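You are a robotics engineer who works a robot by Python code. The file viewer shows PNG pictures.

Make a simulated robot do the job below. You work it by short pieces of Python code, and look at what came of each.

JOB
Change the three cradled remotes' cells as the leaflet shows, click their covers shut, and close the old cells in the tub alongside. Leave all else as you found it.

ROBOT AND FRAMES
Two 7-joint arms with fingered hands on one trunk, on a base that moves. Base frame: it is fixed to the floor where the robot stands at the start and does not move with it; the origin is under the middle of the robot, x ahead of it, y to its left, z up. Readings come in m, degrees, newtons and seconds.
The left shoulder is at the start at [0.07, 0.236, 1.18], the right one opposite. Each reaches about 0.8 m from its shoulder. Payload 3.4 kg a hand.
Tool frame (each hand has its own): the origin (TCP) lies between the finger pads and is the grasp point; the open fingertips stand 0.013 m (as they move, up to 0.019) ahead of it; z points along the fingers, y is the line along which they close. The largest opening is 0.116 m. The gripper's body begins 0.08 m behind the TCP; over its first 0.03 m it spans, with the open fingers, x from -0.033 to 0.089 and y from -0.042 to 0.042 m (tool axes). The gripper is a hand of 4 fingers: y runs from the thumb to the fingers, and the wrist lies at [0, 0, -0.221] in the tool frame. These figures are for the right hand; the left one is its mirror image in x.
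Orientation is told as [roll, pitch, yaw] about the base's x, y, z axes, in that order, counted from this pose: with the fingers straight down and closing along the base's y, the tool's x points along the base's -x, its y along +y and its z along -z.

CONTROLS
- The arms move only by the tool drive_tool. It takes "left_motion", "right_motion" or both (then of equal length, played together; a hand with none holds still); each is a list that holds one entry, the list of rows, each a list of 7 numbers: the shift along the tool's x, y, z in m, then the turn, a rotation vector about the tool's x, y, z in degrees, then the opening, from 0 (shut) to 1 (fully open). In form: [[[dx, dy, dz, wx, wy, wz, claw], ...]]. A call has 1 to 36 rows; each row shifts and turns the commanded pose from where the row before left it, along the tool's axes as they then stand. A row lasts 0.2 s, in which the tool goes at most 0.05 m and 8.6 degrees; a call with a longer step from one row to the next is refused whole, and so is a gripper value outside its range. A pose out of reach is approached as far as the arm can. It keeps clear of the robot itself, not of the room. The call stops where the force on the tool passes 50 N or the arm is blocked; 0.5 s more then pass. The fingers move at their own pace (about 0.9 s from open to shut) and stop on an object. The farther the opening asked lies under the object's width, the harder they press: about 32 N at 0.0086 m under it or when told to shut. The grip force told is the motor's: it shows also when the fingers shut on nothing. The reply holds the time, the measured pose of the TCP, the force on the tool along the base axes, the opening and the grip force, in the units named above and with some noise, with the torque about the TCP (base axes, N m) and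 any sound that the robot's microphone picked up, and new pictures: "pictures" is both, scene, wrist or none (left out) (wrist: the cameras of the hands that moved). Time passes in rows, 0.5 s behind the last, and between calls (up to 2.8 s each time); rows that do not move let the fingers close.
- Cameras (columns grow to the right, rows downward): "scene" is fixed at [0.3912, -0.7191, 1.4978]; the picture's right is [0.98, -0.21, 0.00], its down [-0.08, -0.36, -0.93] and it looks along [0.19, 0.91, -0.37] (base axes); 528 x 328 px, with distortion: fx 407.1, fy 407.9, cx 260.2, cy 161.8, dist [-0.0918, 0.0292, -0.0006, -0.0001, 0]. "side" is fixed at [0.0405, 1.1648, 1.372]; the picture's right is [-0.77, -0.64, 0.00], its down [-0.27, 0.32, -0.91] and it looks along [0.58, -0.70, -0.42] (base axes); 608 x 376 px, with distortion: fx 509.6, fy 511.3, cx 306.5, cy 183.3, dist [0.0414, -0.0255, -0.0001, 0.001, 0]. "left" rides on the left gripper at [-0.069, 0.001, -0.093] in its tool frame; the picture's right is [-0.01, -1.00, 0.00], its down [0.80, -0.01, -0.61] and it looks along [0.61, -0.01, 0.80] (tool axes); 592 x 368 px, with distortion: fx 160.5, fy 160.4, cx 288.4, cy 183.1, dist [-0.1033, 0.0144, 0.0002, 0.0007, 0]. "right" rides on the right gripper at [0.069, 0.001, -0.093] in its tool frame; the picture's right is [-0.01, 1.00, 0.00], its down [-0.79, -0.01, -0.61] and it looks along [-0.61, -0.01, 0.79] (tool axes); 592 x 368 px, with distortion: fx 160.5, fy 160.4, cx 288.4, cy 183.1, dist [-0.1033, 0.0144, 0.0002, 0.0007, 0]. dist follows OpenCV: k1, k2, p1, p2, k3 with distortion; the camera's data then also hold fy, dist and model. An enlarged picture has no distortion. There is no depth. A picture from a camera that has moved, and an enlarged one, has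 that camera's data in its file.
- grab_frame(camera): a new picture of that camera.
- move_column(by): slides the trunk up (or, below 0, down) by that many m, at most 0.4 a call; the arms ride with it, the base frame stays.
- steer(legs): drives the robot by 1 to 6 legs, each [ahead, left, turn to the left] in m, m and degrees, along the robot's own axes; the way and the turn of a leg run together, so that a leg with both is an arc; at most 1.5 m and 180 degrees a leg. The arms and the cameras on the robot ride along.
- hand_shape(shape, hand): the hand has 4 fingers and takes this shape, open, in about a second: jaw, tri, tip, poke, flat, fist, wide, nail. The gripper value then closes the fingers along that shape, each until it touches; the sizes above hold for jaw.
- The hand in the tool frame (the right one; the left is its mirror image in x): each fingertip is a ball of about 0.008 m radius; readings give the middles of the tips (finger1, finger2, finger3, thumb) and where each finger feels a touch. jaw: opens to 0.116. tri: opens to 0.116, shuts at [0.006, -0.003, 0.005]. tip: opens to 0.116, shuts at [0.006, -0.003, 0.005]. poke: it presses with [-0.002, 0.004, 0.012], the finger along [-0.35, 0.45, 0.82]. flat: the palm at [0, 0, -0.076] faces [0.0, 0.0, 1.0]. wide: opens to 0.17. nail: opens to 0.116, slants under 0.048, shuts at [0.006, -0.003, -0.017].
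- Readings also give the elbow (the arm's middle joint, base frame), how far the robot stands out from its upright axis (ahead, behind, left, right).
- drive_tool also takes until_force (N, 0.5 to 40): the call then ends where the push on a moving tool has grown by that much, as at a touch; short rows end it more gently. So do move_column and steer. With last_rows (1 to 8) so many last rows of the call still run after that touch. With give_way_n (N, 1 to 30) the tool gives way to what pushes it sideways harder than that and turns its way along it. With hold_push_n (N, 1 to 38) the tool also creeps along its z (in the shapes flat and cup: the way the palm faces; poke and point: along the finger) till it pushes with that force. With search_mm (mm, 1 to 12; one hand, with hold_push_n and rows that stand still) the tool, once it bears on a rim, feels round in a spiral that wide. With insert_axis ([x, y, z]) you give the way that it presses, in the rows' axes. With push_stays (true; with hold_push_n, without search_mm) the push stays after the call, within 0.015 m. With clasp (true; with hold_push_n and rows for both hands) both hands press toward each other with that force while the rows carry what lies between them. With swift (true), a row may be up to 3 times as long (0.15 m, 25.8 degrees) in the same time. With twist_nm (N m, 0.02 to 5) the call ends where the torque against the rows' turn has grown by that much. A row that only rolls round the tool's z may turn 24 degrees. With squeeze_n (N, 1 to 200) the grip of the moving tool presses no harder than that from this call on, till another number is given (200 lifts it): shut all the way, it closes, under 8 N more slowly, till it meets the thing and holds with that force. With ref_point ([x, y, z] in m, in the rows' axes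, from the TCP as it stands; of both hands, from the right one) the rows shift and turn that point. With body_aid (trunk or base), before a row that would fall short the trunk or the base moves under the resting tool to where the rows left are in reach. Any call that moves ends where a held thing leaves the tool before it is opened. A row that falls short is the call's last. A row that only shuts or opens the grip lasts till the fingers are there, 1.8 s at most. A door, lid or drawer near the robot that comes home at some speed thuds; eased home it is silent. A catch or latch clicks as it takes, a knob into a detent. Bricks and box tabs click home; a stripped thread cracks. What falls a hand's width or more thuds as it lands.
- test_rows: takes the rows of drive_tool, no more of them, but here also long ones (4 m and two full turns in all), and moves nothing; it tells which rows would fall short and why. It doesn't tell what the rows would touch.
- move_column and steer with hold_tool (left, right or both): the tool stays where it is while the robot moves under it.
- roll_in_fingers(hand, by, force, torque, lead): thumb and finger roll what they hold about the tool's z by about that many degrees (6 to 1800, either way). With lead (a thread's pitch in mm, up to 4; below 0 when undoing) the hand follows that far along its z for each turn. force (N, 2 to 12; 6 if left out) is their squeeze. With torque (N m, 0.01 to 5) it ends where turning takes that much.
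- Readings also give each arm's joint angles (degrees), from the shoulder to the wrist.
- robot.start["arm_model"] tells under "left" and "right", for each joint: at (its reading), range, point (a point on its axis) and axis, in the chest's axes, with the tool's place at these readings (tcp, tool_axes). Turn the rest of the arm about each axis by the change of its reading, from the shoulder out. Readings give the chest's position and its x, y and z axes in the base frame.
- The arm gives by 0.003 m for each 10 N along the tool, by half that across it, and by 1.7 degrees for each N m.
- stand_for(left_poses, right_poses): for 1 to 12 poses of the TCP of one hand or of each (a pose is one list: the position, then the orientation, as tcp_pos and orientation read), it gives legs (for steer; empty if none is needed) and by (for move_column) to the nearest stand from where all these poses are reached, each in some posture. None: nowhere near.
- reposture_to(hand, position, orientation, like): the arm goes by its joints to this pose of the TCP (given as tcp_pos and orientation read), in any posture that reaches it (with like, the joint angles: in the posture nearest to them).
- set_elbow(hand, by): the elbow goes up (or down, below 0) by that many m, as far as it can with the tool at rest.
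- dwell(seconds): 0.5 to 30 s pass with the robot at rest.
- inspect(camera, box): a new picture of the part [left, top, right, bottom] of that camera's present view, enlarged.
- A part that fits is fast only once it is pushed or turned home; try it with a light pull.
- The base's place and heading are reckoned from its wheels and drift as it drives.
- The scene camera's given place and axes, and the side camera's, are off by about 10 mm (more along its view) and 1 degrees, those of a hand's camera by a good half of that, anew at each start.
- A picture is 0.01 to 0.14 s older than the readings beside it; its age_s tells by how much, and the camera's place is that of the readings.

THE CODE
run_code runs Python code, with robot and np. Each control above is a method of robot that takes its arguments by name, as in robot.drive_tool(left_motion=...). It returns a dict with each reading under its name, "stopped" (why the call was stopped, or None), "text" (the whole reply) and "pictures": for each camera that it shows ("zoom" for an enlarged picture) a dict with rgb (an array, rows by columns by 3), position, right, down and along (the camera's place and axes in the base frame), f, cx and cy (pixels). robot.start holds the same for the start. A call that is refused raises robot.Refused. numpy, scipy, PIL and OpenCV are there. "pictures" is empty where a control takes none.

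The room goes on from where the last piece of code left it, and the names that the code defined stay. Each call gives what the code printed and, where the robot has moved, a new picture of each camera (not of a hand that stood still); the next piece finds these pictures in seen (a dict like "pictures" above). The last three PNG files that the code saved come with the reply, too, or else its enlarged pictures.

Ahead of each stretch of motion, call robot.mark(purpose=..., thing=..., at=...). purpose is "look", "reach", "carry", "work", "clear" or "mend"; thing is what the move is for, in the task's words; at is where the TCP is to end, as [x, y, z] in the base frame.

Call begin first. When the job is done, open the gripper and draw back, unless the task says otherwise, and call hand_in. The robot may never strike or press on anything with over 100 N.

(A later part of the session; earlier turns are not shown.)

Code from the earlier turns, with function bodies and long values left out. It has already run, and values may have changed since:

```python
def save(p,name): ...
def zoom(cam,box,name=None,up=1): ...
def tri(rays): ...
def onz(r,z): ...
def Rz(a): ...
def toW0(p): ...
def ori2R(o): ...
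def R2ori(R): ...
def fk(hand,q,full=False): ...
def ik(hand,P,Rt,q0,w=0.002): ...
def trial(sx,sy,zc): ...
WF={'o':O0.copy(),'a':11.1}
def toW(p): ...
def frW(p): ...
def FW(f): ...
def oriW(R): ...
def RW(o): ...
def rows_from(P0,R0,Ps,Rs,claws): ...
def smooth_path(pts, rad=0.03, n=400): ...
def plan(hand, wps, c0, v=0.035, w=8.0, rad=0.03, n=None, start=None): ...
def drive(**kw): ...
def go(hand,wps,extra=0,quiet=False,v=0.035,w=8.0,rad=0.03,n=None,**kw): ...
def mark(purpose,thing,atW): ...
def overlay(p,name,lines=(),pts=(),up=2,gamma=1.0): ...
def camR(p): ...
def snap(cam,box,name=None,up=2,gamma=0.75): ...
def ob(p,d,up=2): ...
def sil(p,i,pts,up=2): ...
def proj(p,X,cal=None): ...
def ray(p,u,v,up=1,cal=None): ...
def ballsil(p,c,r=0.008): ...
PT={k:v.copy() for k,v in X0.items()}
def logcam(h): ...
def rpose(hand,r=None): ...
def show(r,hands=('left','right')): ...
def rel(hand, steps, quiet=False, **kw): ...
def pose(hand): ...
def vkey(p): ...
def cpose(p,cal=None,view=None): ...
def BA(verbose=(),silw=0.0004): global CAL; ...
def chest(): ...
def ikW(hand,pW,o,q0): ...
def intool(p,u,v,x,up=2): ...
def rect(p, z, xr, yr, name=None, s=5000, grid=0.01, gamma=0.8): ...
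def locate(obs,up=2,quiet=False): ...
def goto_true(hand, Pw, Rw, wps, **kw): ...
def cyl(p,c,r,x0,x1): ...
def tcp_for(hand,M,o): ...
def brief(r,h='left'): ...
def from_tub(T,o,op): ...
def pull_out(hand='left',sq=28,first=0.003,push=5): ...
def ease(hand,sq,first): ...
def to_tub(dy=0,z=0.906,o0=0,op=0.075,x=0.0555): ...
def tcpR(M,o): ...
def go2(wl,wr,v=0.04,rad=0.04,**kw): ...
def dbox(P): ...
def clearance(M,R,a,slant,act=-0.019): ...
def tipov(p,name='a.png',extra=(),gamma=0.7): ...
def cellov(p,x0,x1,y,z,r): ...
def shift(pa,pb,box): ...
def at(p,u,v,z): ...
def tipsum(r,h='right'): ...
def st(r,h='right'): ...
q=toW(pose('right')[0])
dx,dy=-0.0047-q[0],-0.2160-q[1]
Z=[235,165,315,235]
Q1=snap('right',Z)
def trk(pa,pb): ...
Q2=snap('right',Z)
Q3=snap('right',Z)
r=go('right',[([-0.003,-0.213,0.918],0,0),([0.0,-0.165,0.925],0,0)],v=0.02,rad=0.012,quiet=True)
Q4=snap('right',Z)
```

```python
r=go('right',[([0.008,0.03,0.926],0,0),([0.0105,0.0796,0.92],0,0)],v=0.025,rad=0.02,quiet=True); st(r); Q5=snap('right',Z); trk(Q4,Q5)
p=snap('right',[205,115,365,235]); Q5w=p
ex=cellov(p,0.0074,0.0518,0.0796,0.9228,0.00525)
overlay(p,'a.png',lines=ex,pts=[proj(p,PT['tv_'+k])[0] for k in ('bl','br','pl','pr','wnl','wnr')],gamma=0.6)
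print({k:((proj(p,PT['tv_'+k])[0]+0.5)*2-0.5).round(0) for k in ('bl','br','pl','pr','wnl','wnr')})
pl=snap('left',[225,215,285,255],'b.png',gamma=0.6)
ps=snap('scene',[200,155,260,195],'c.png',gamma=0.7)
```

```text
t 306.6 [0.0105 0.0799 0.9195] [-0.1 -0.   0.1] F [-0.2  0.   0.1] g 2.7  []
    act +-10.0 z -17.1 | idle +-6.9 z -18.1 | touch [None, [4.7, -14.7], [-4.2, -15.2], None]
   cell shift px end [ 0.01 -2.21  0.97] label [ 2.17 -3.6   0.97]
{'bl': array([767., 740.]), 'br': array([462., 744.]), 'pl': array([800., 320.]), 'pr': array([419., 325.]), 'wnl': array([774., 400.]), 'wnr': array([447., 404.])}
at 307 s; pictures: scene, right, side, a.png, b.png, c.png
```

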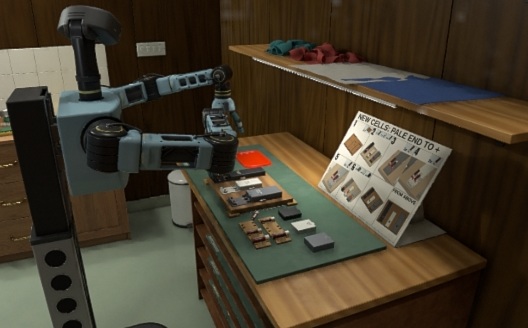

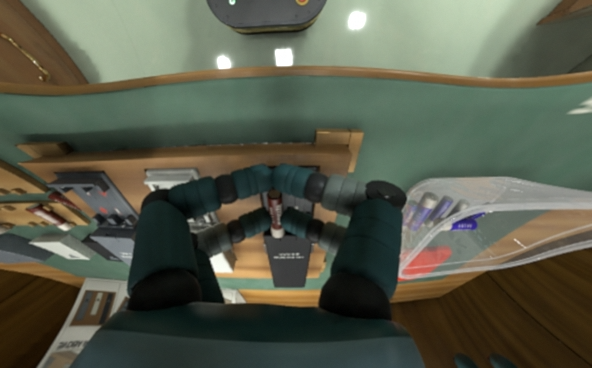

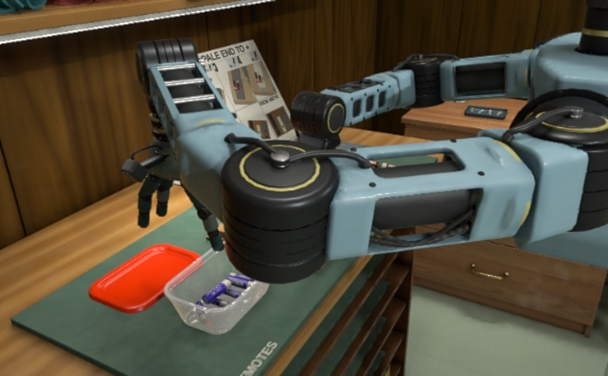

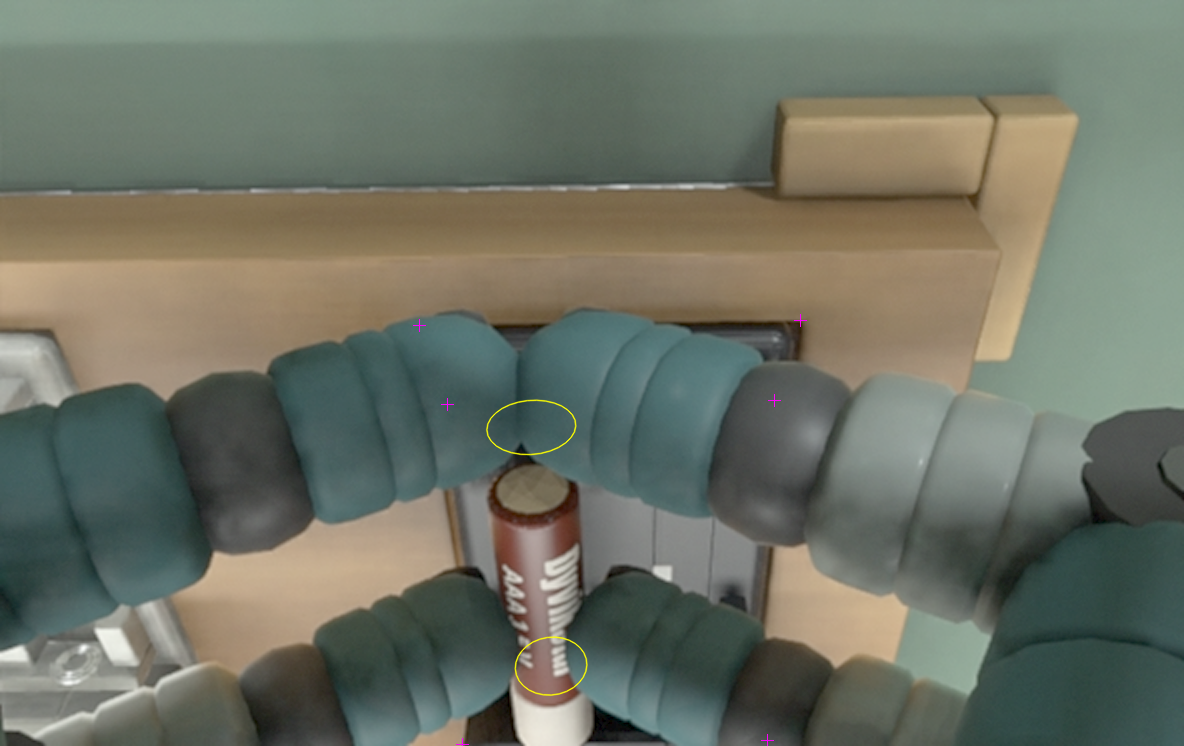

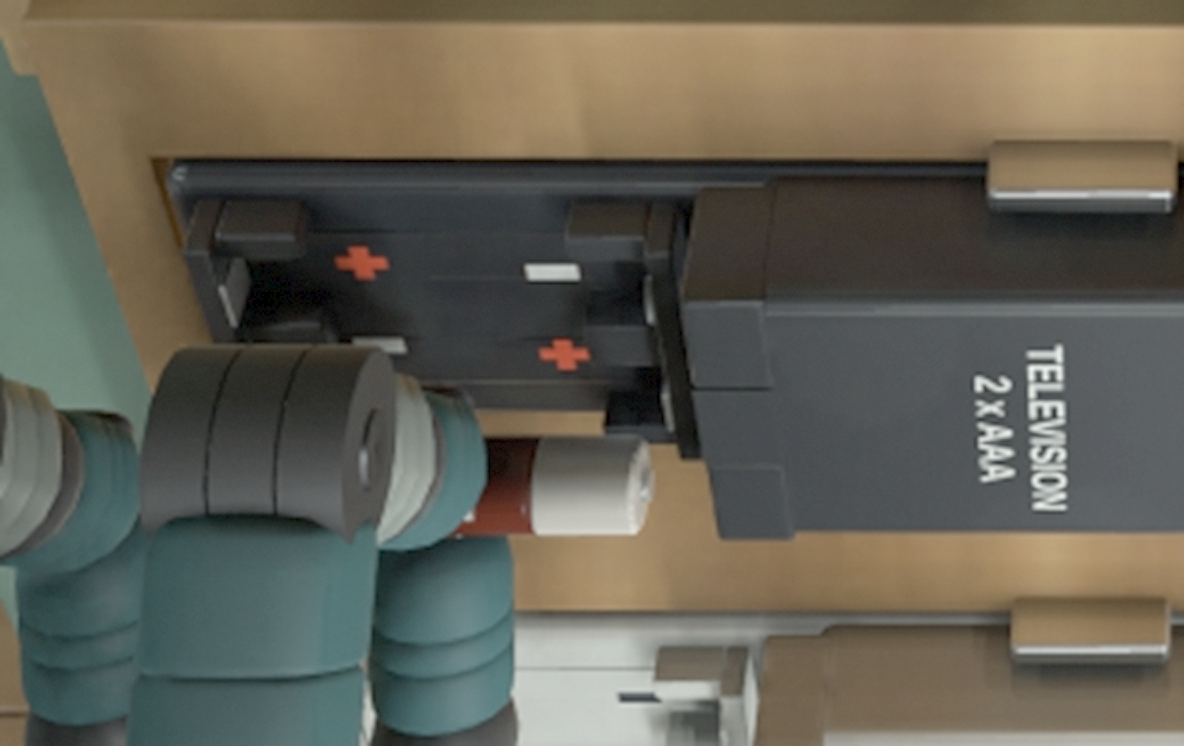

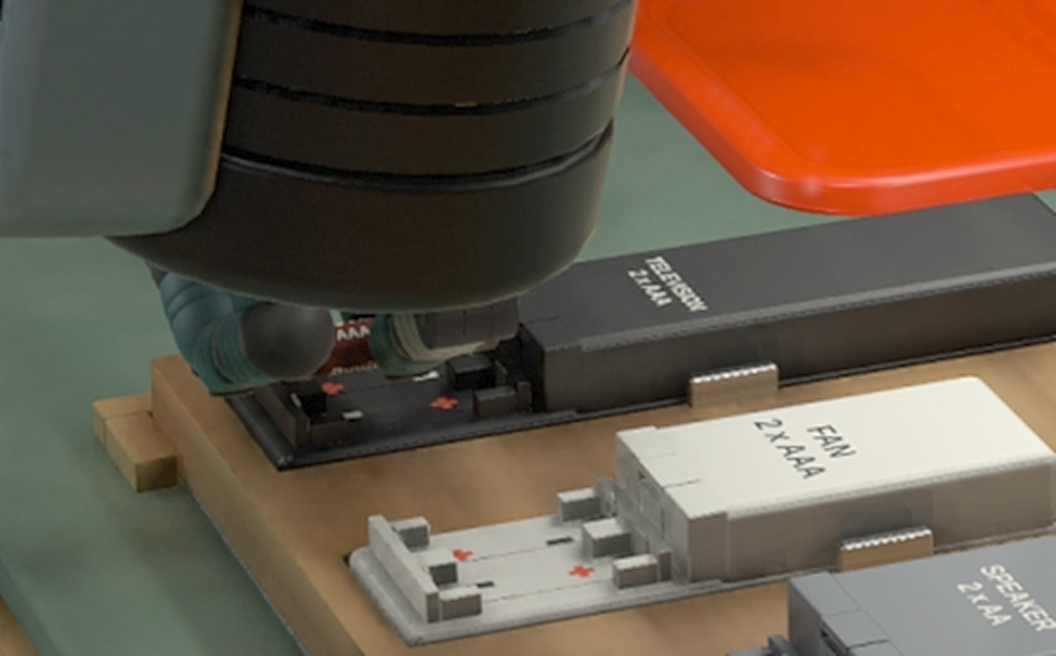

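```python
def ony(p,u,v,y):
    o,d=ray(p,u,v,2); o=toW(o); d=Rz(WF['a']).T@d; return (o+d*(y-o[1])/d[1]).round(4)
print('nub',ony(pl,652,487,0.0798),'face',ony(pl,640,487,0.0798),'band',ony(pl,532,487,0.0850))
print('far wall inner top',at(pl,654,232,0.9233),at(pl,682,457,0.9233),'outer',at(pl,676,232,0.9233),at(pl,703,457,0.9233))
print('near wall inner top',at(pl,211,250,0.9233),at(pl,234,338,0.9233),'outer',at(pl,187,250,0.9233))
print('plus plate',at(pl,668,425,0.9233),'body',at(pl,686,300,0.9316),at(pl,720,536,0.9316))
print('minus end in tool',intool(Q5,592,308,0.0035))
pl2=snap('left',[250,222,268,248],'b.png',gamma=0.5)
```

```text
nub [0.0554 0.0798 0.9351] face [0.0541 0.0798 0.9351] band [0.0436 0.085  0.9384]
far wall inner top [0.0569 0.1086 0.9233] [0.0557 0.0669 0.9233] outer [0.0592 0.1086 0.9233] [0.0581 0.067  0.9233]
near wall inner top [0.0095 0.1053 0.9233] [0.0088 0.0896 0.9233] outer [0.0069 0.1053 0.9233]
plus plate [0.0547 0.0733 0.9233] body [0.0614 0.1084 0.9316] [0.0609 0.0643 0.9316]
minus end in tool [ 0.0035  0.0001 -0.0152]
at 307 s; pictures: b.png
```

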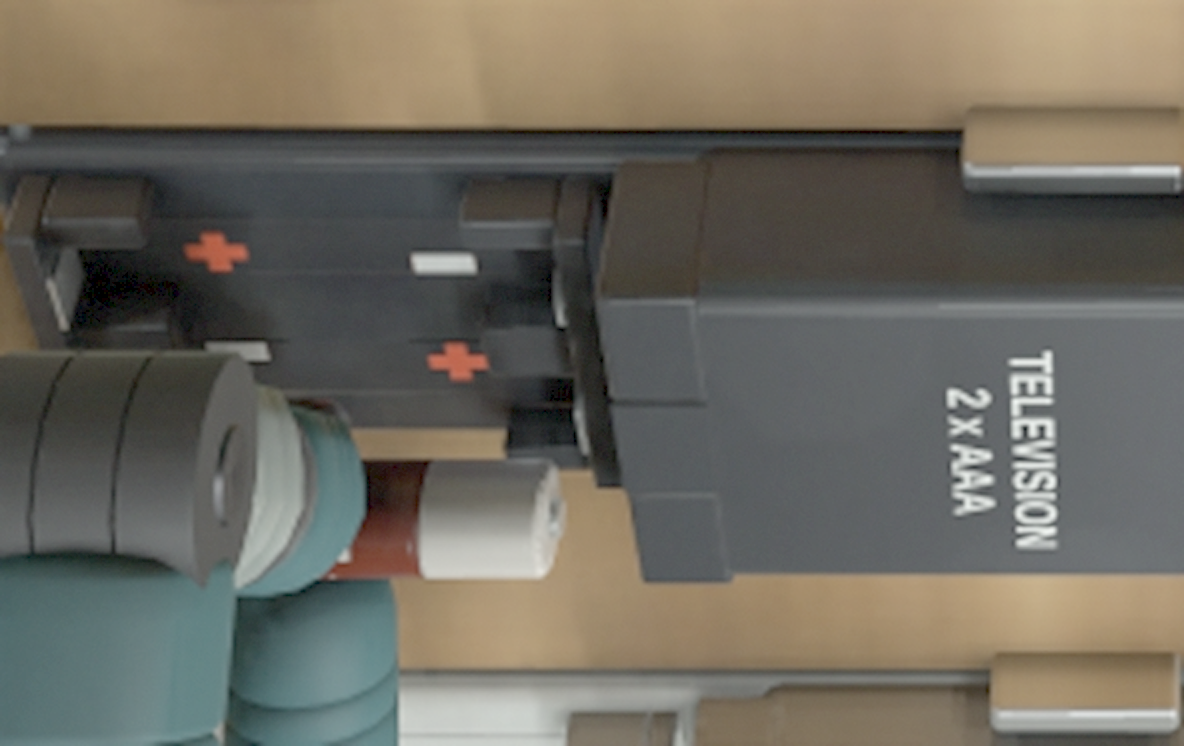

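```python
mark('work','new AAA cell in the TV remote',[0.0098,0.0796,0.907])
r=rel('right',[(-0.0007,-0.0002,-0.003),(0,0,-0.002),(0,0,-0.002),(0,0,-0.002),(0,0,-0.0015),(0,0,-0.0015),(0,0,-0.0015),(0,0,-0.0015)],quiet=True,until_force=7); st(r)
Q6=snap('right',Z); trk(Q5,Q6); tipov(Q6,'a.png',gamma=0.6)
pl=snap('left',[245,222,268,248],'b.png',gamma=0.5)
ps=snap('scene',[200,155,260,195],'c.png',gamma=0.7)
```

```text
t 308.6 [0.0096 0.079  0.9062] [-0.  -0.2  0.1] F [ 0.7 -1.   5.2] g 3.6  ['heard: snap']
    act +-9.6 z -18.2 | idle +-6.9 z -18.1 | touch [None, [4.3, -16.4], [-4.7, -16.1], None]
   cell shift px end [-3.38 16.84  0.6 ] label [-2.96 17.6   0.96]
at 309 s; pictures: scene, right, side, a.png, b.png, c.png
```

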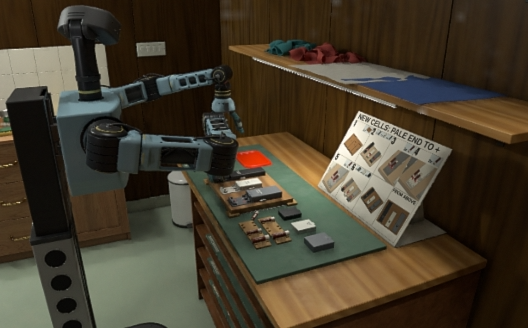

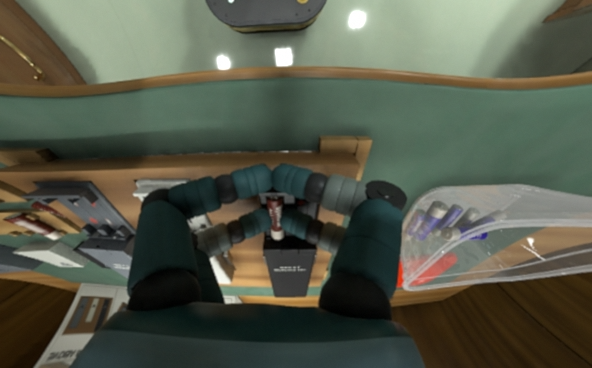

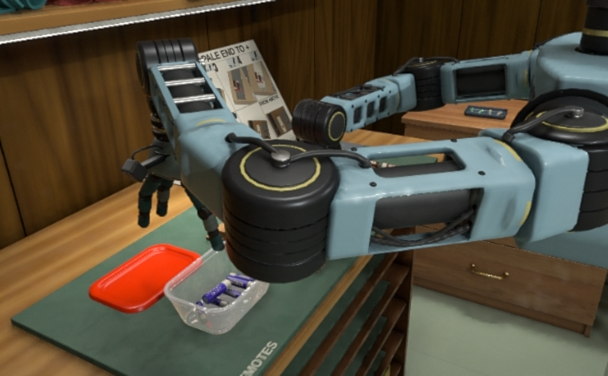

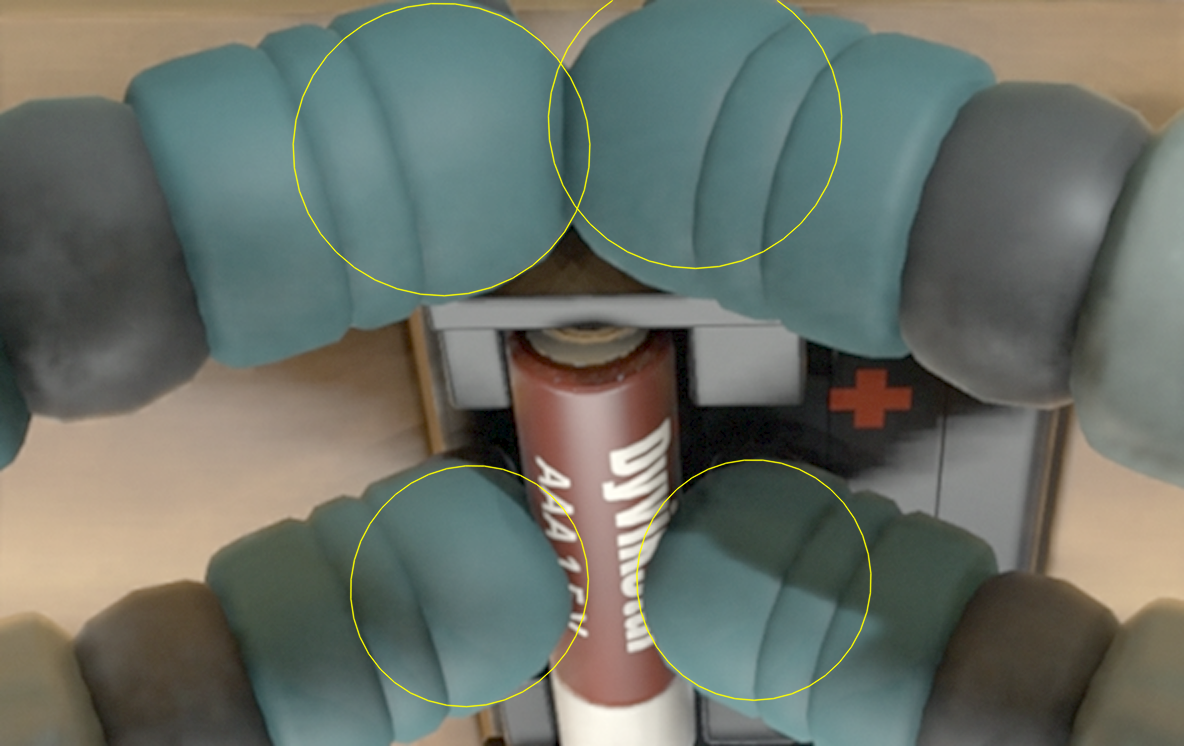

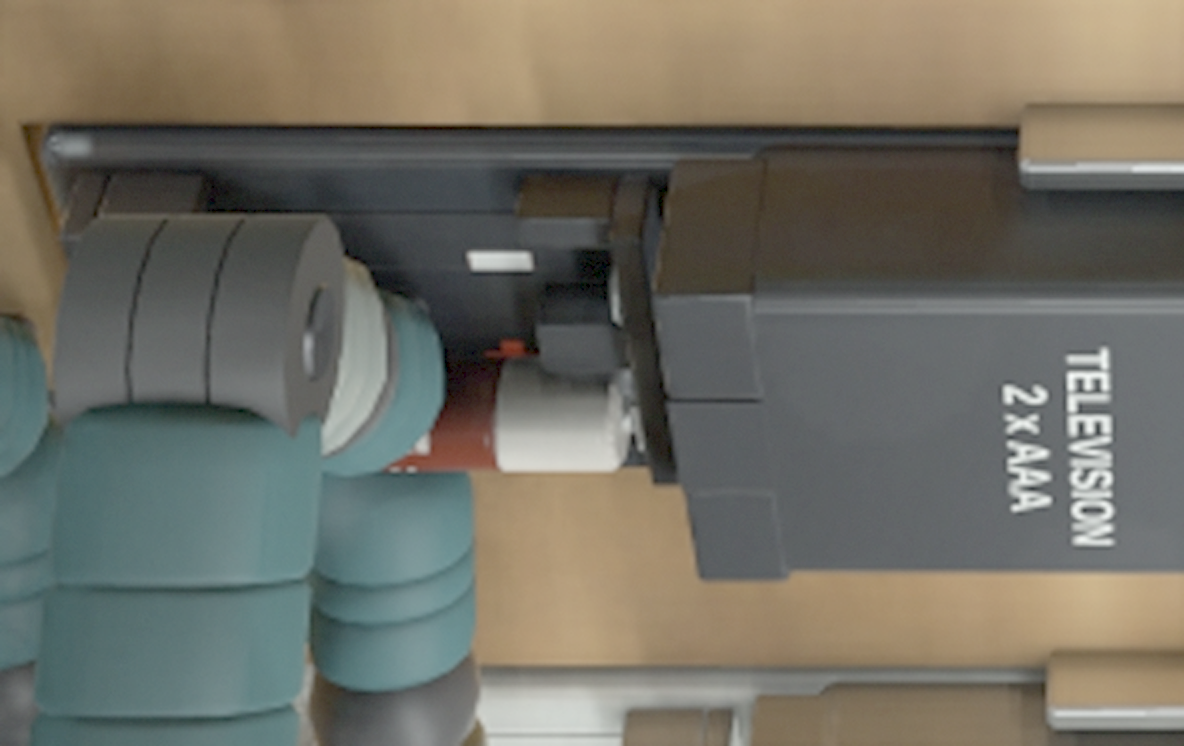

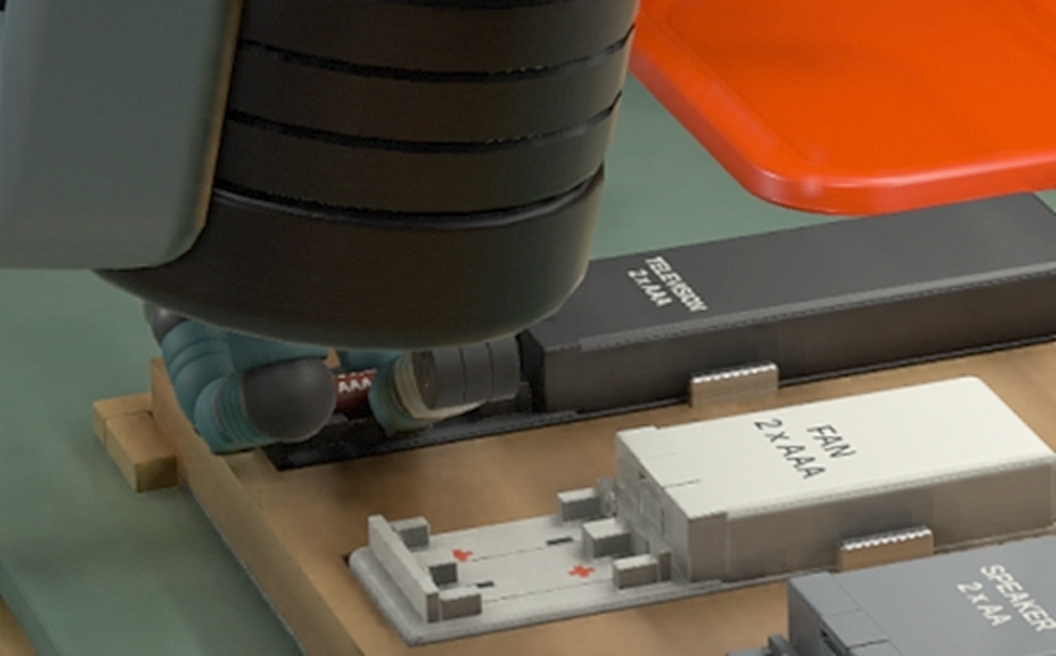

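```python
mark('clear','new AAA cell in the TV remote',[0.01,0.0796,0.93])
r=rel('right',[(0,0,0.0015,0.1),(0,0,0.001,0.1)],quiet=True); st(r)
mark('reach','new AAA cell',[0.0925,-0.2155,0.889])
r=go('right',[([0.0105,0.0796,0.94],-2,0.1),([0.07,-0.17,0.945],-150,0.1),([0.0925,-0.2155,0.93],-180,0.1),([0.0925,-0.2155,0.90],-180,0.1)],v=0.035,rad=0.02,quiet=True); st(r)
p=snap('right',[205,115,365,235]); 
ex=cellov(p,0.052,0.0955,-0.2155,0.9044,0.00525)+cellov(p,-0.008,0.0355,-0.2609,0.9044,0.00525)
tipov(p,'a.png',ex)
pl=snap('left',[225,215,300,300],'b.png',gamma=0.6)
```

```text
t 309.5 [0.0087 0.0792 0.9067] [-0.1 -0.1  0.1] F [ 0.  -0.5  1.3] g 0.1  []
    act +-13.8 z -16.5 | idle +-13.6 z -16.3 | touch [None, [11.8, -7.6], [-11.2, -8.4], None]
t 315.7 [ 0.0944 -0.2148  0.9001] [  -0.2    0.1 -179.9] F [ 0.2  0.9 -0.6] g 0.0  []
    act +-13.8 z -16.5 | idle +-14.5 z -16.2 | touch [None, None, None, None]
at 316 s; pictures: scene, right, side, a.png, b.png
```

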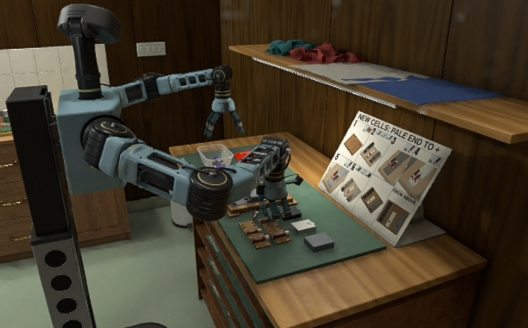

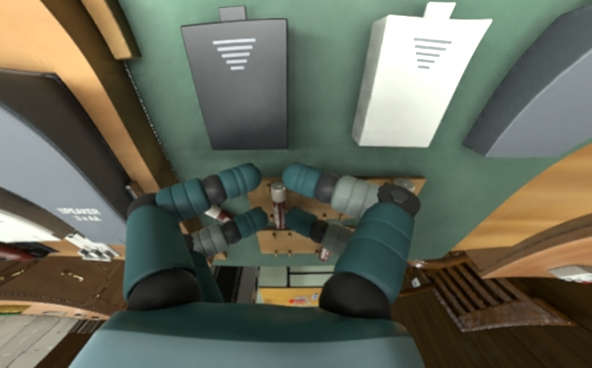

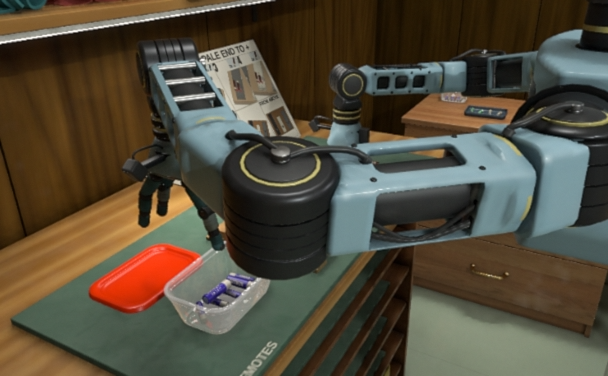

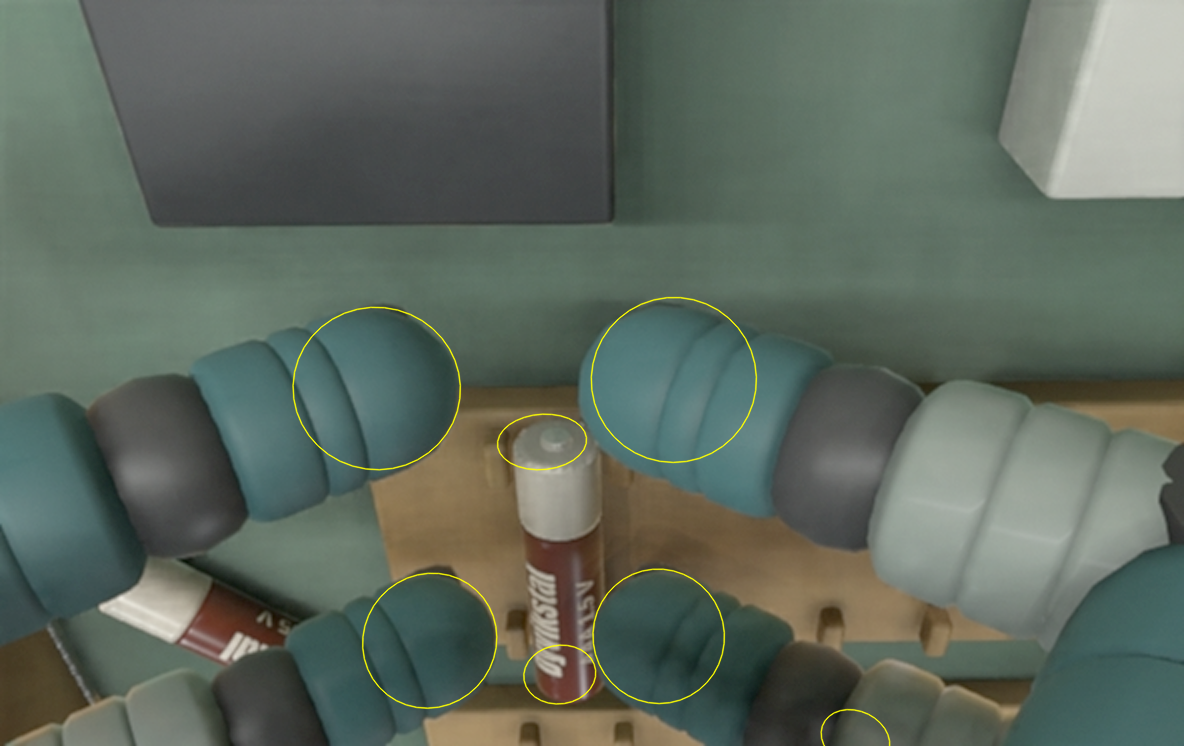

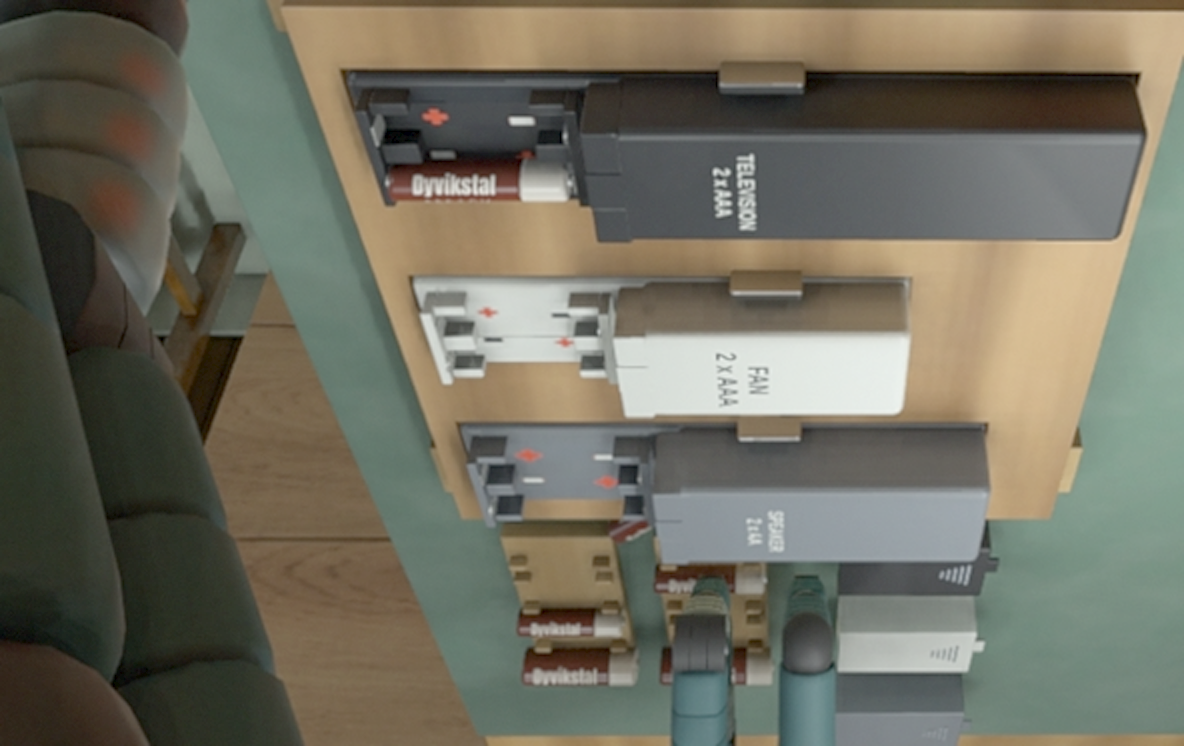

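```python
def pick(dx,dy,dz0,sq=3,lift=0.006,push=3):
    steps=[(dx*0.7,dy*0.7,-dz0*0.35),(dx*0.3,dy*0.3,-dz0*0.35),(0,0,-dz0*0.3),(0,0,-0.002),(0,0,-0.002),(0,0,-0.002),(0,0,-0.002)]
    r=rel('right',steps,quiet=True,until_force=6); st(r)
    assert r['stopped']
    r=rel('right',[(0,0,0,0),(0,0,0,0)],quiet=True,squeeze_n=sq,hold_push_n=push); st(r)
    return snap('right',Z), toW(pose('right')[0])
e=at(p,556,441,0.9044); T=toW(p['P']); print(e,T)
Q1,Tp=pick((e[0]-0.0955)+0.0925-T[0], e[1]-T[1], 0.010)
mark('carry','new AAA cell to the TV remote',[0.011,0.096,0.922])
r=rel('right',[(0,0,0.006)],quiet=True); st(r); Q2=snap('right',Z); 
def trk(pa,pb): 
    a=shift(pa,pb,(530,300,660,390)); b=shift(pa,pb,(570,440,660,640)); print('   cell shift px end',np.round(a,2),'label',np.round(b,2))
trk(Q1,Q2); tipov(Q2,'a.png')
pl=snap('left',[255,275,300,310],'b.png',gamma=0.7)
```

```text
[ 0.0954 -0.2172  0.9044] [ 0.0935 -0.2151  0.8999]
t 317.6 [ 0.0926 -0.2171  0.8889] [  -0.3    0.1 -179.8] F [0.4 0.  2.5] g 0.2 stopped in row 7 (right hand): the force on the tool changed []
    act +-13.1 z -18.5 | idle +-14.5 z -16.2 | touch [None, [11.5, -9.1], [-10.0, -9.5], None]
t 319.1 [ 0.0925 -0.2171  0.889 ] [  -0.3    0.1 -179.9] F [0.4 0.2 2.7] g 3.0  []
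    act +-11.2 z -17.7 | idle +-7.0 z -17.8 | touch [None, [5.5, -15.1], [-5.9, -13.1], None]
t 319.9 [ 0.0918 -0.2172  0.8955] [  -0.2    0.2 -179.9] F [-0.4 -0.8 -0.5] g 3.1  []
    act +-11.4 z -17.2 | idle +-6.9 z -18.1 | touch [None, [5.0, -15.2], [-5.4, -14.4], None]
   cell shift px end [-0.58 -7.13  0.98] label [ 0.18 -7.75  1.  ]
at 320 s; pictures: scene, right, side, a.png, b.png
```

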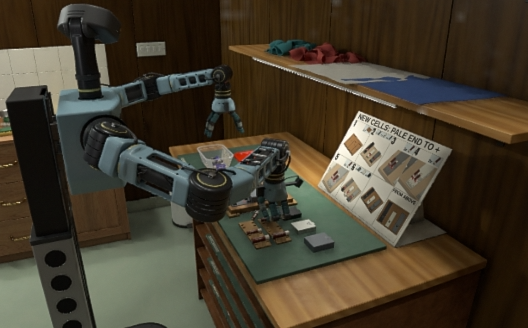

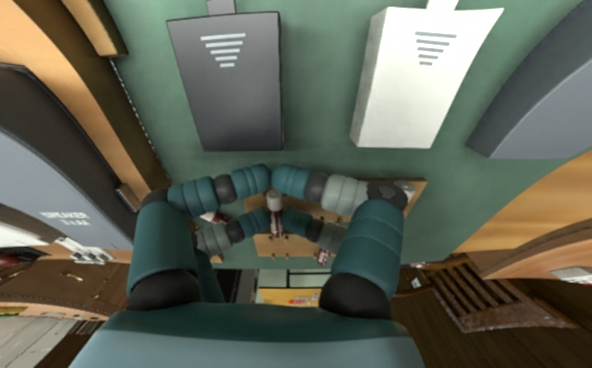

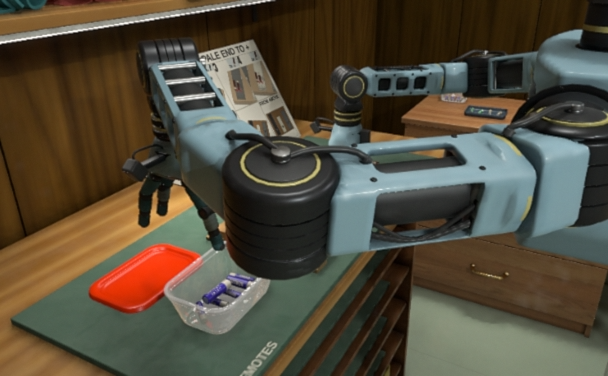

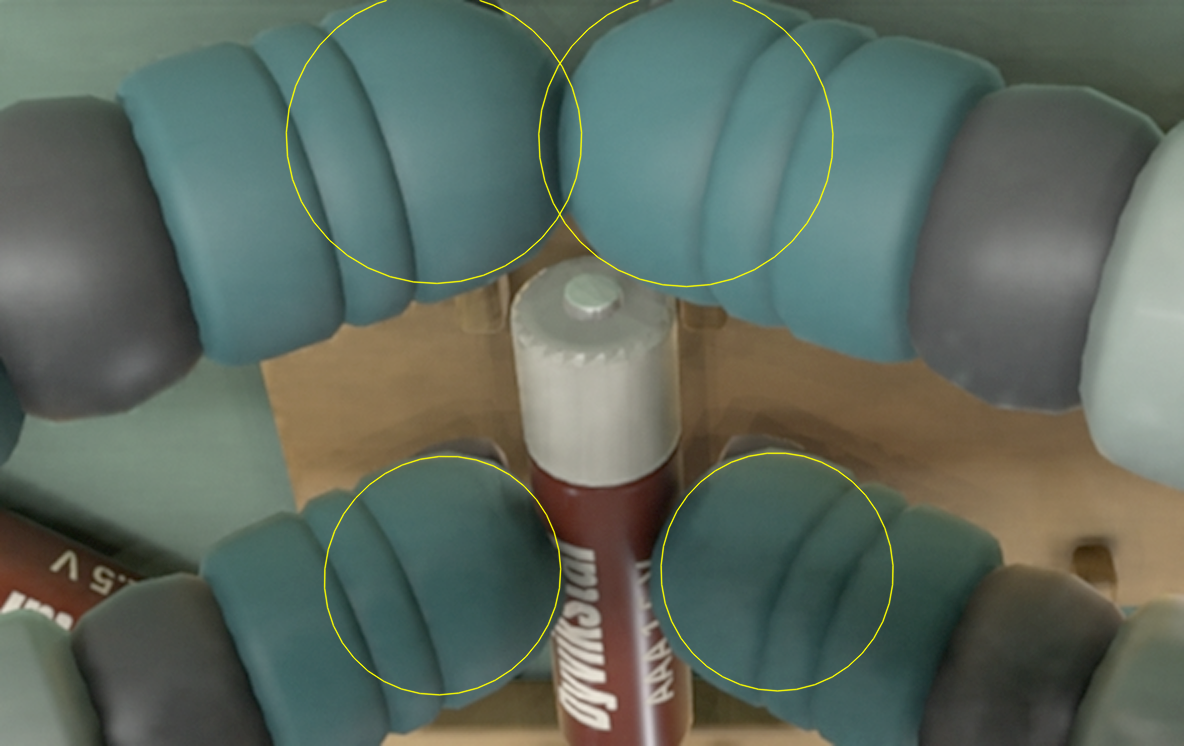

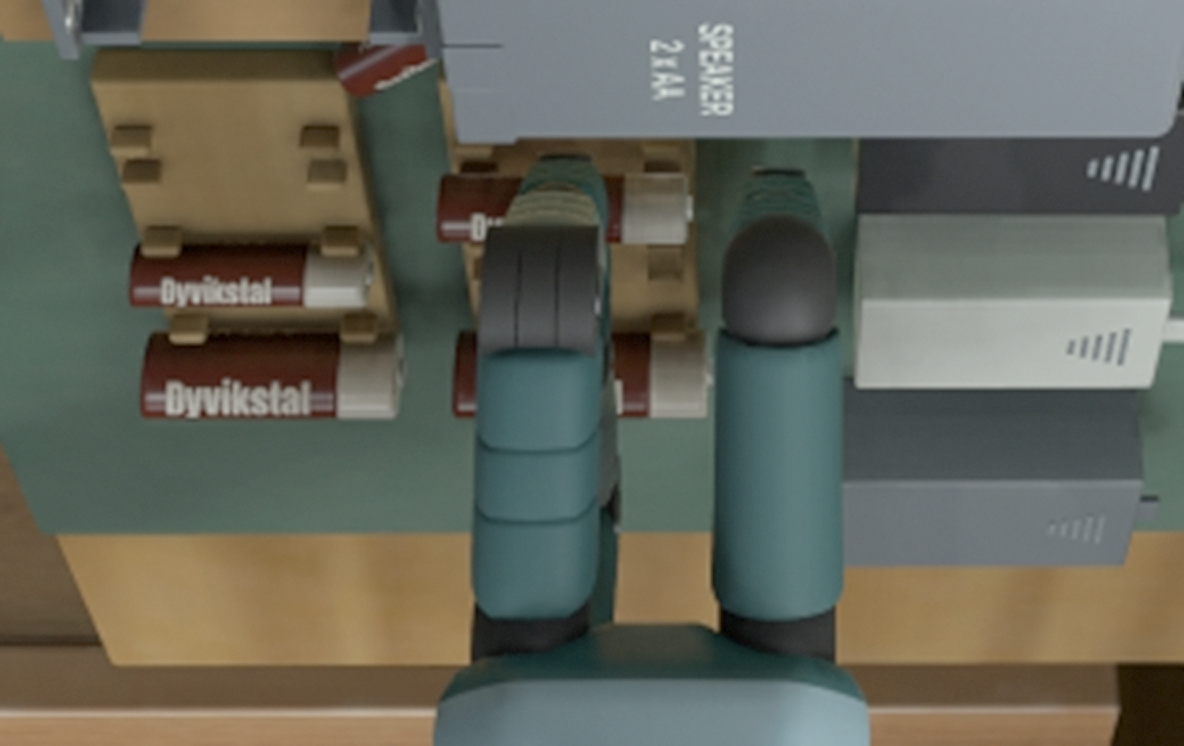

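```python
r=go('right',[([0.09,-0.215,0.918],-176,0),([0.04,-0.155,0.926],-95,0)],v=0.02,w=7.5,rad=0.012,quiet=True); st(r); Q3=snap('right',Z); trk(Q2,Q3)
tipov(Q3,'a.png')
```

```text
t 323.4 [ 0.0403 -0.1557  0.925 ] [ -0.1  -0.4 -95. ] F [ 0.9 -0.2  0.5] g 3.1  []
    act +-11.1 z -17.2 | idle +-7.3 z -17.9 | touch [None, [5.0, -15.4], [-4.9, -15.3], None]
   cell shift px end [449.11  56.32   0.84] label [ 1.29 -2.69  0.84]
at 323 s; pictures: scene, right, side, a.png
```

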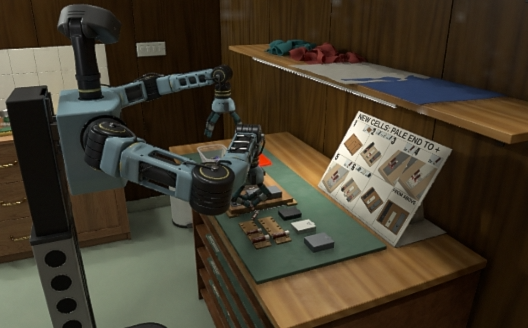

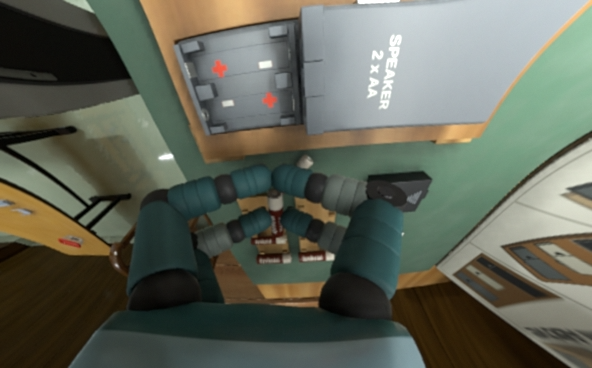

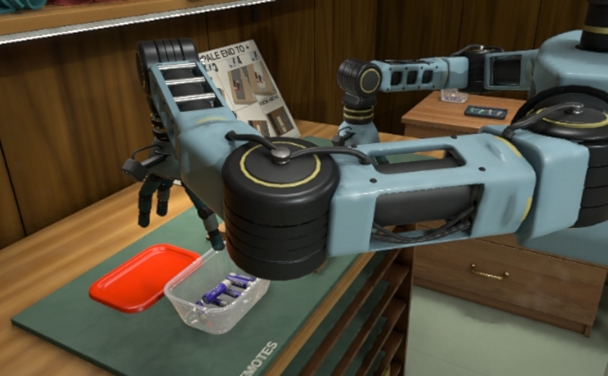

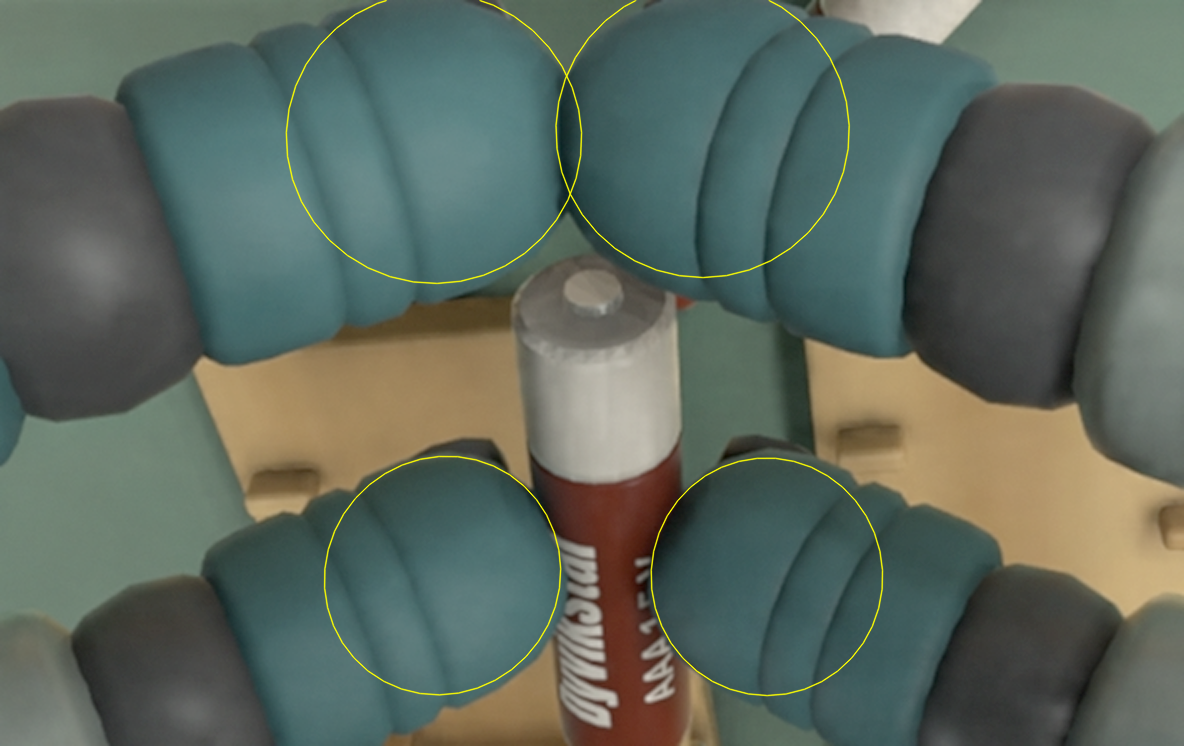

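```python
def tcpC(M,o,c):
    R=Rz(WF['a']).T@RW(o); return np.array(M)-R@np.array(c)
cin=[-0.0182,0,-0.0148]; oI=[-13,0,0]
Th=tcpC([0.0288,0.0991,0.936],oI,cin); print(Th)
r=go('right',[([0.02,-0.09,0.933],-70,0),([Th[0],Th[1]-0.005,0.933],[-13,0,-2],0),(Th,oI,0)],v=0.025,w=7.5,rad=0.015,quiet=True); st(r); Q4=snap('right',Z); trk(Q3,Q4)
p=snap('right',[205,115,365,235]); Q4w=p
ex=cellov(p,0.0074,0.0518,0.0991,0.9228,0.00525)+cellov(p,0.0074,0.0518,0.0796,0.9228,0.00525)
overlay(p,'a.png',lines=ex,pts=[proj(p,PT['tv_'+k])[0] for k in ('bl','br','pl','pr','wnl','wnr')],gamma=0.6)
print({k:((proj(p,PT['tv_'+k])[0]+0.5)*2-0.5).round(0) for k in ('bl','br','pl','pr','wnl','wnr')})
pl=snap('left',[245,222,268,248],'b.png',gamma=0.5)
ps=snap('scene',[200,155,260,195],'c.png',gamma=0.7)
```

```text
[0.0106 0.0958 0.9216]
t 327.5 [0.0117 0.0972 0.9224] [-12.7  -0.2   0.2] F [0.3 0.4 0.3] g 2.8  []
    act +-11.1 z -17.2 | idle +-7.3 z -17.9 | touch [None, [4.8, -15.1], [-5.2, -14.9], None]
   cell shift px end [-521.82   68.6     0.89] label [ 1.28 -1.35  0.91]
{'bl': array([629., 739.]), 'br': array([346., 687.]), 'pl': array([668., 320.]), 'pr': array([312., 284.]), 'wnl': array([619., 396.]), 'wnr': array([317., 360.])}
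at 328 s; pictures: scene, right, side, a.png, b.png, c.png
```

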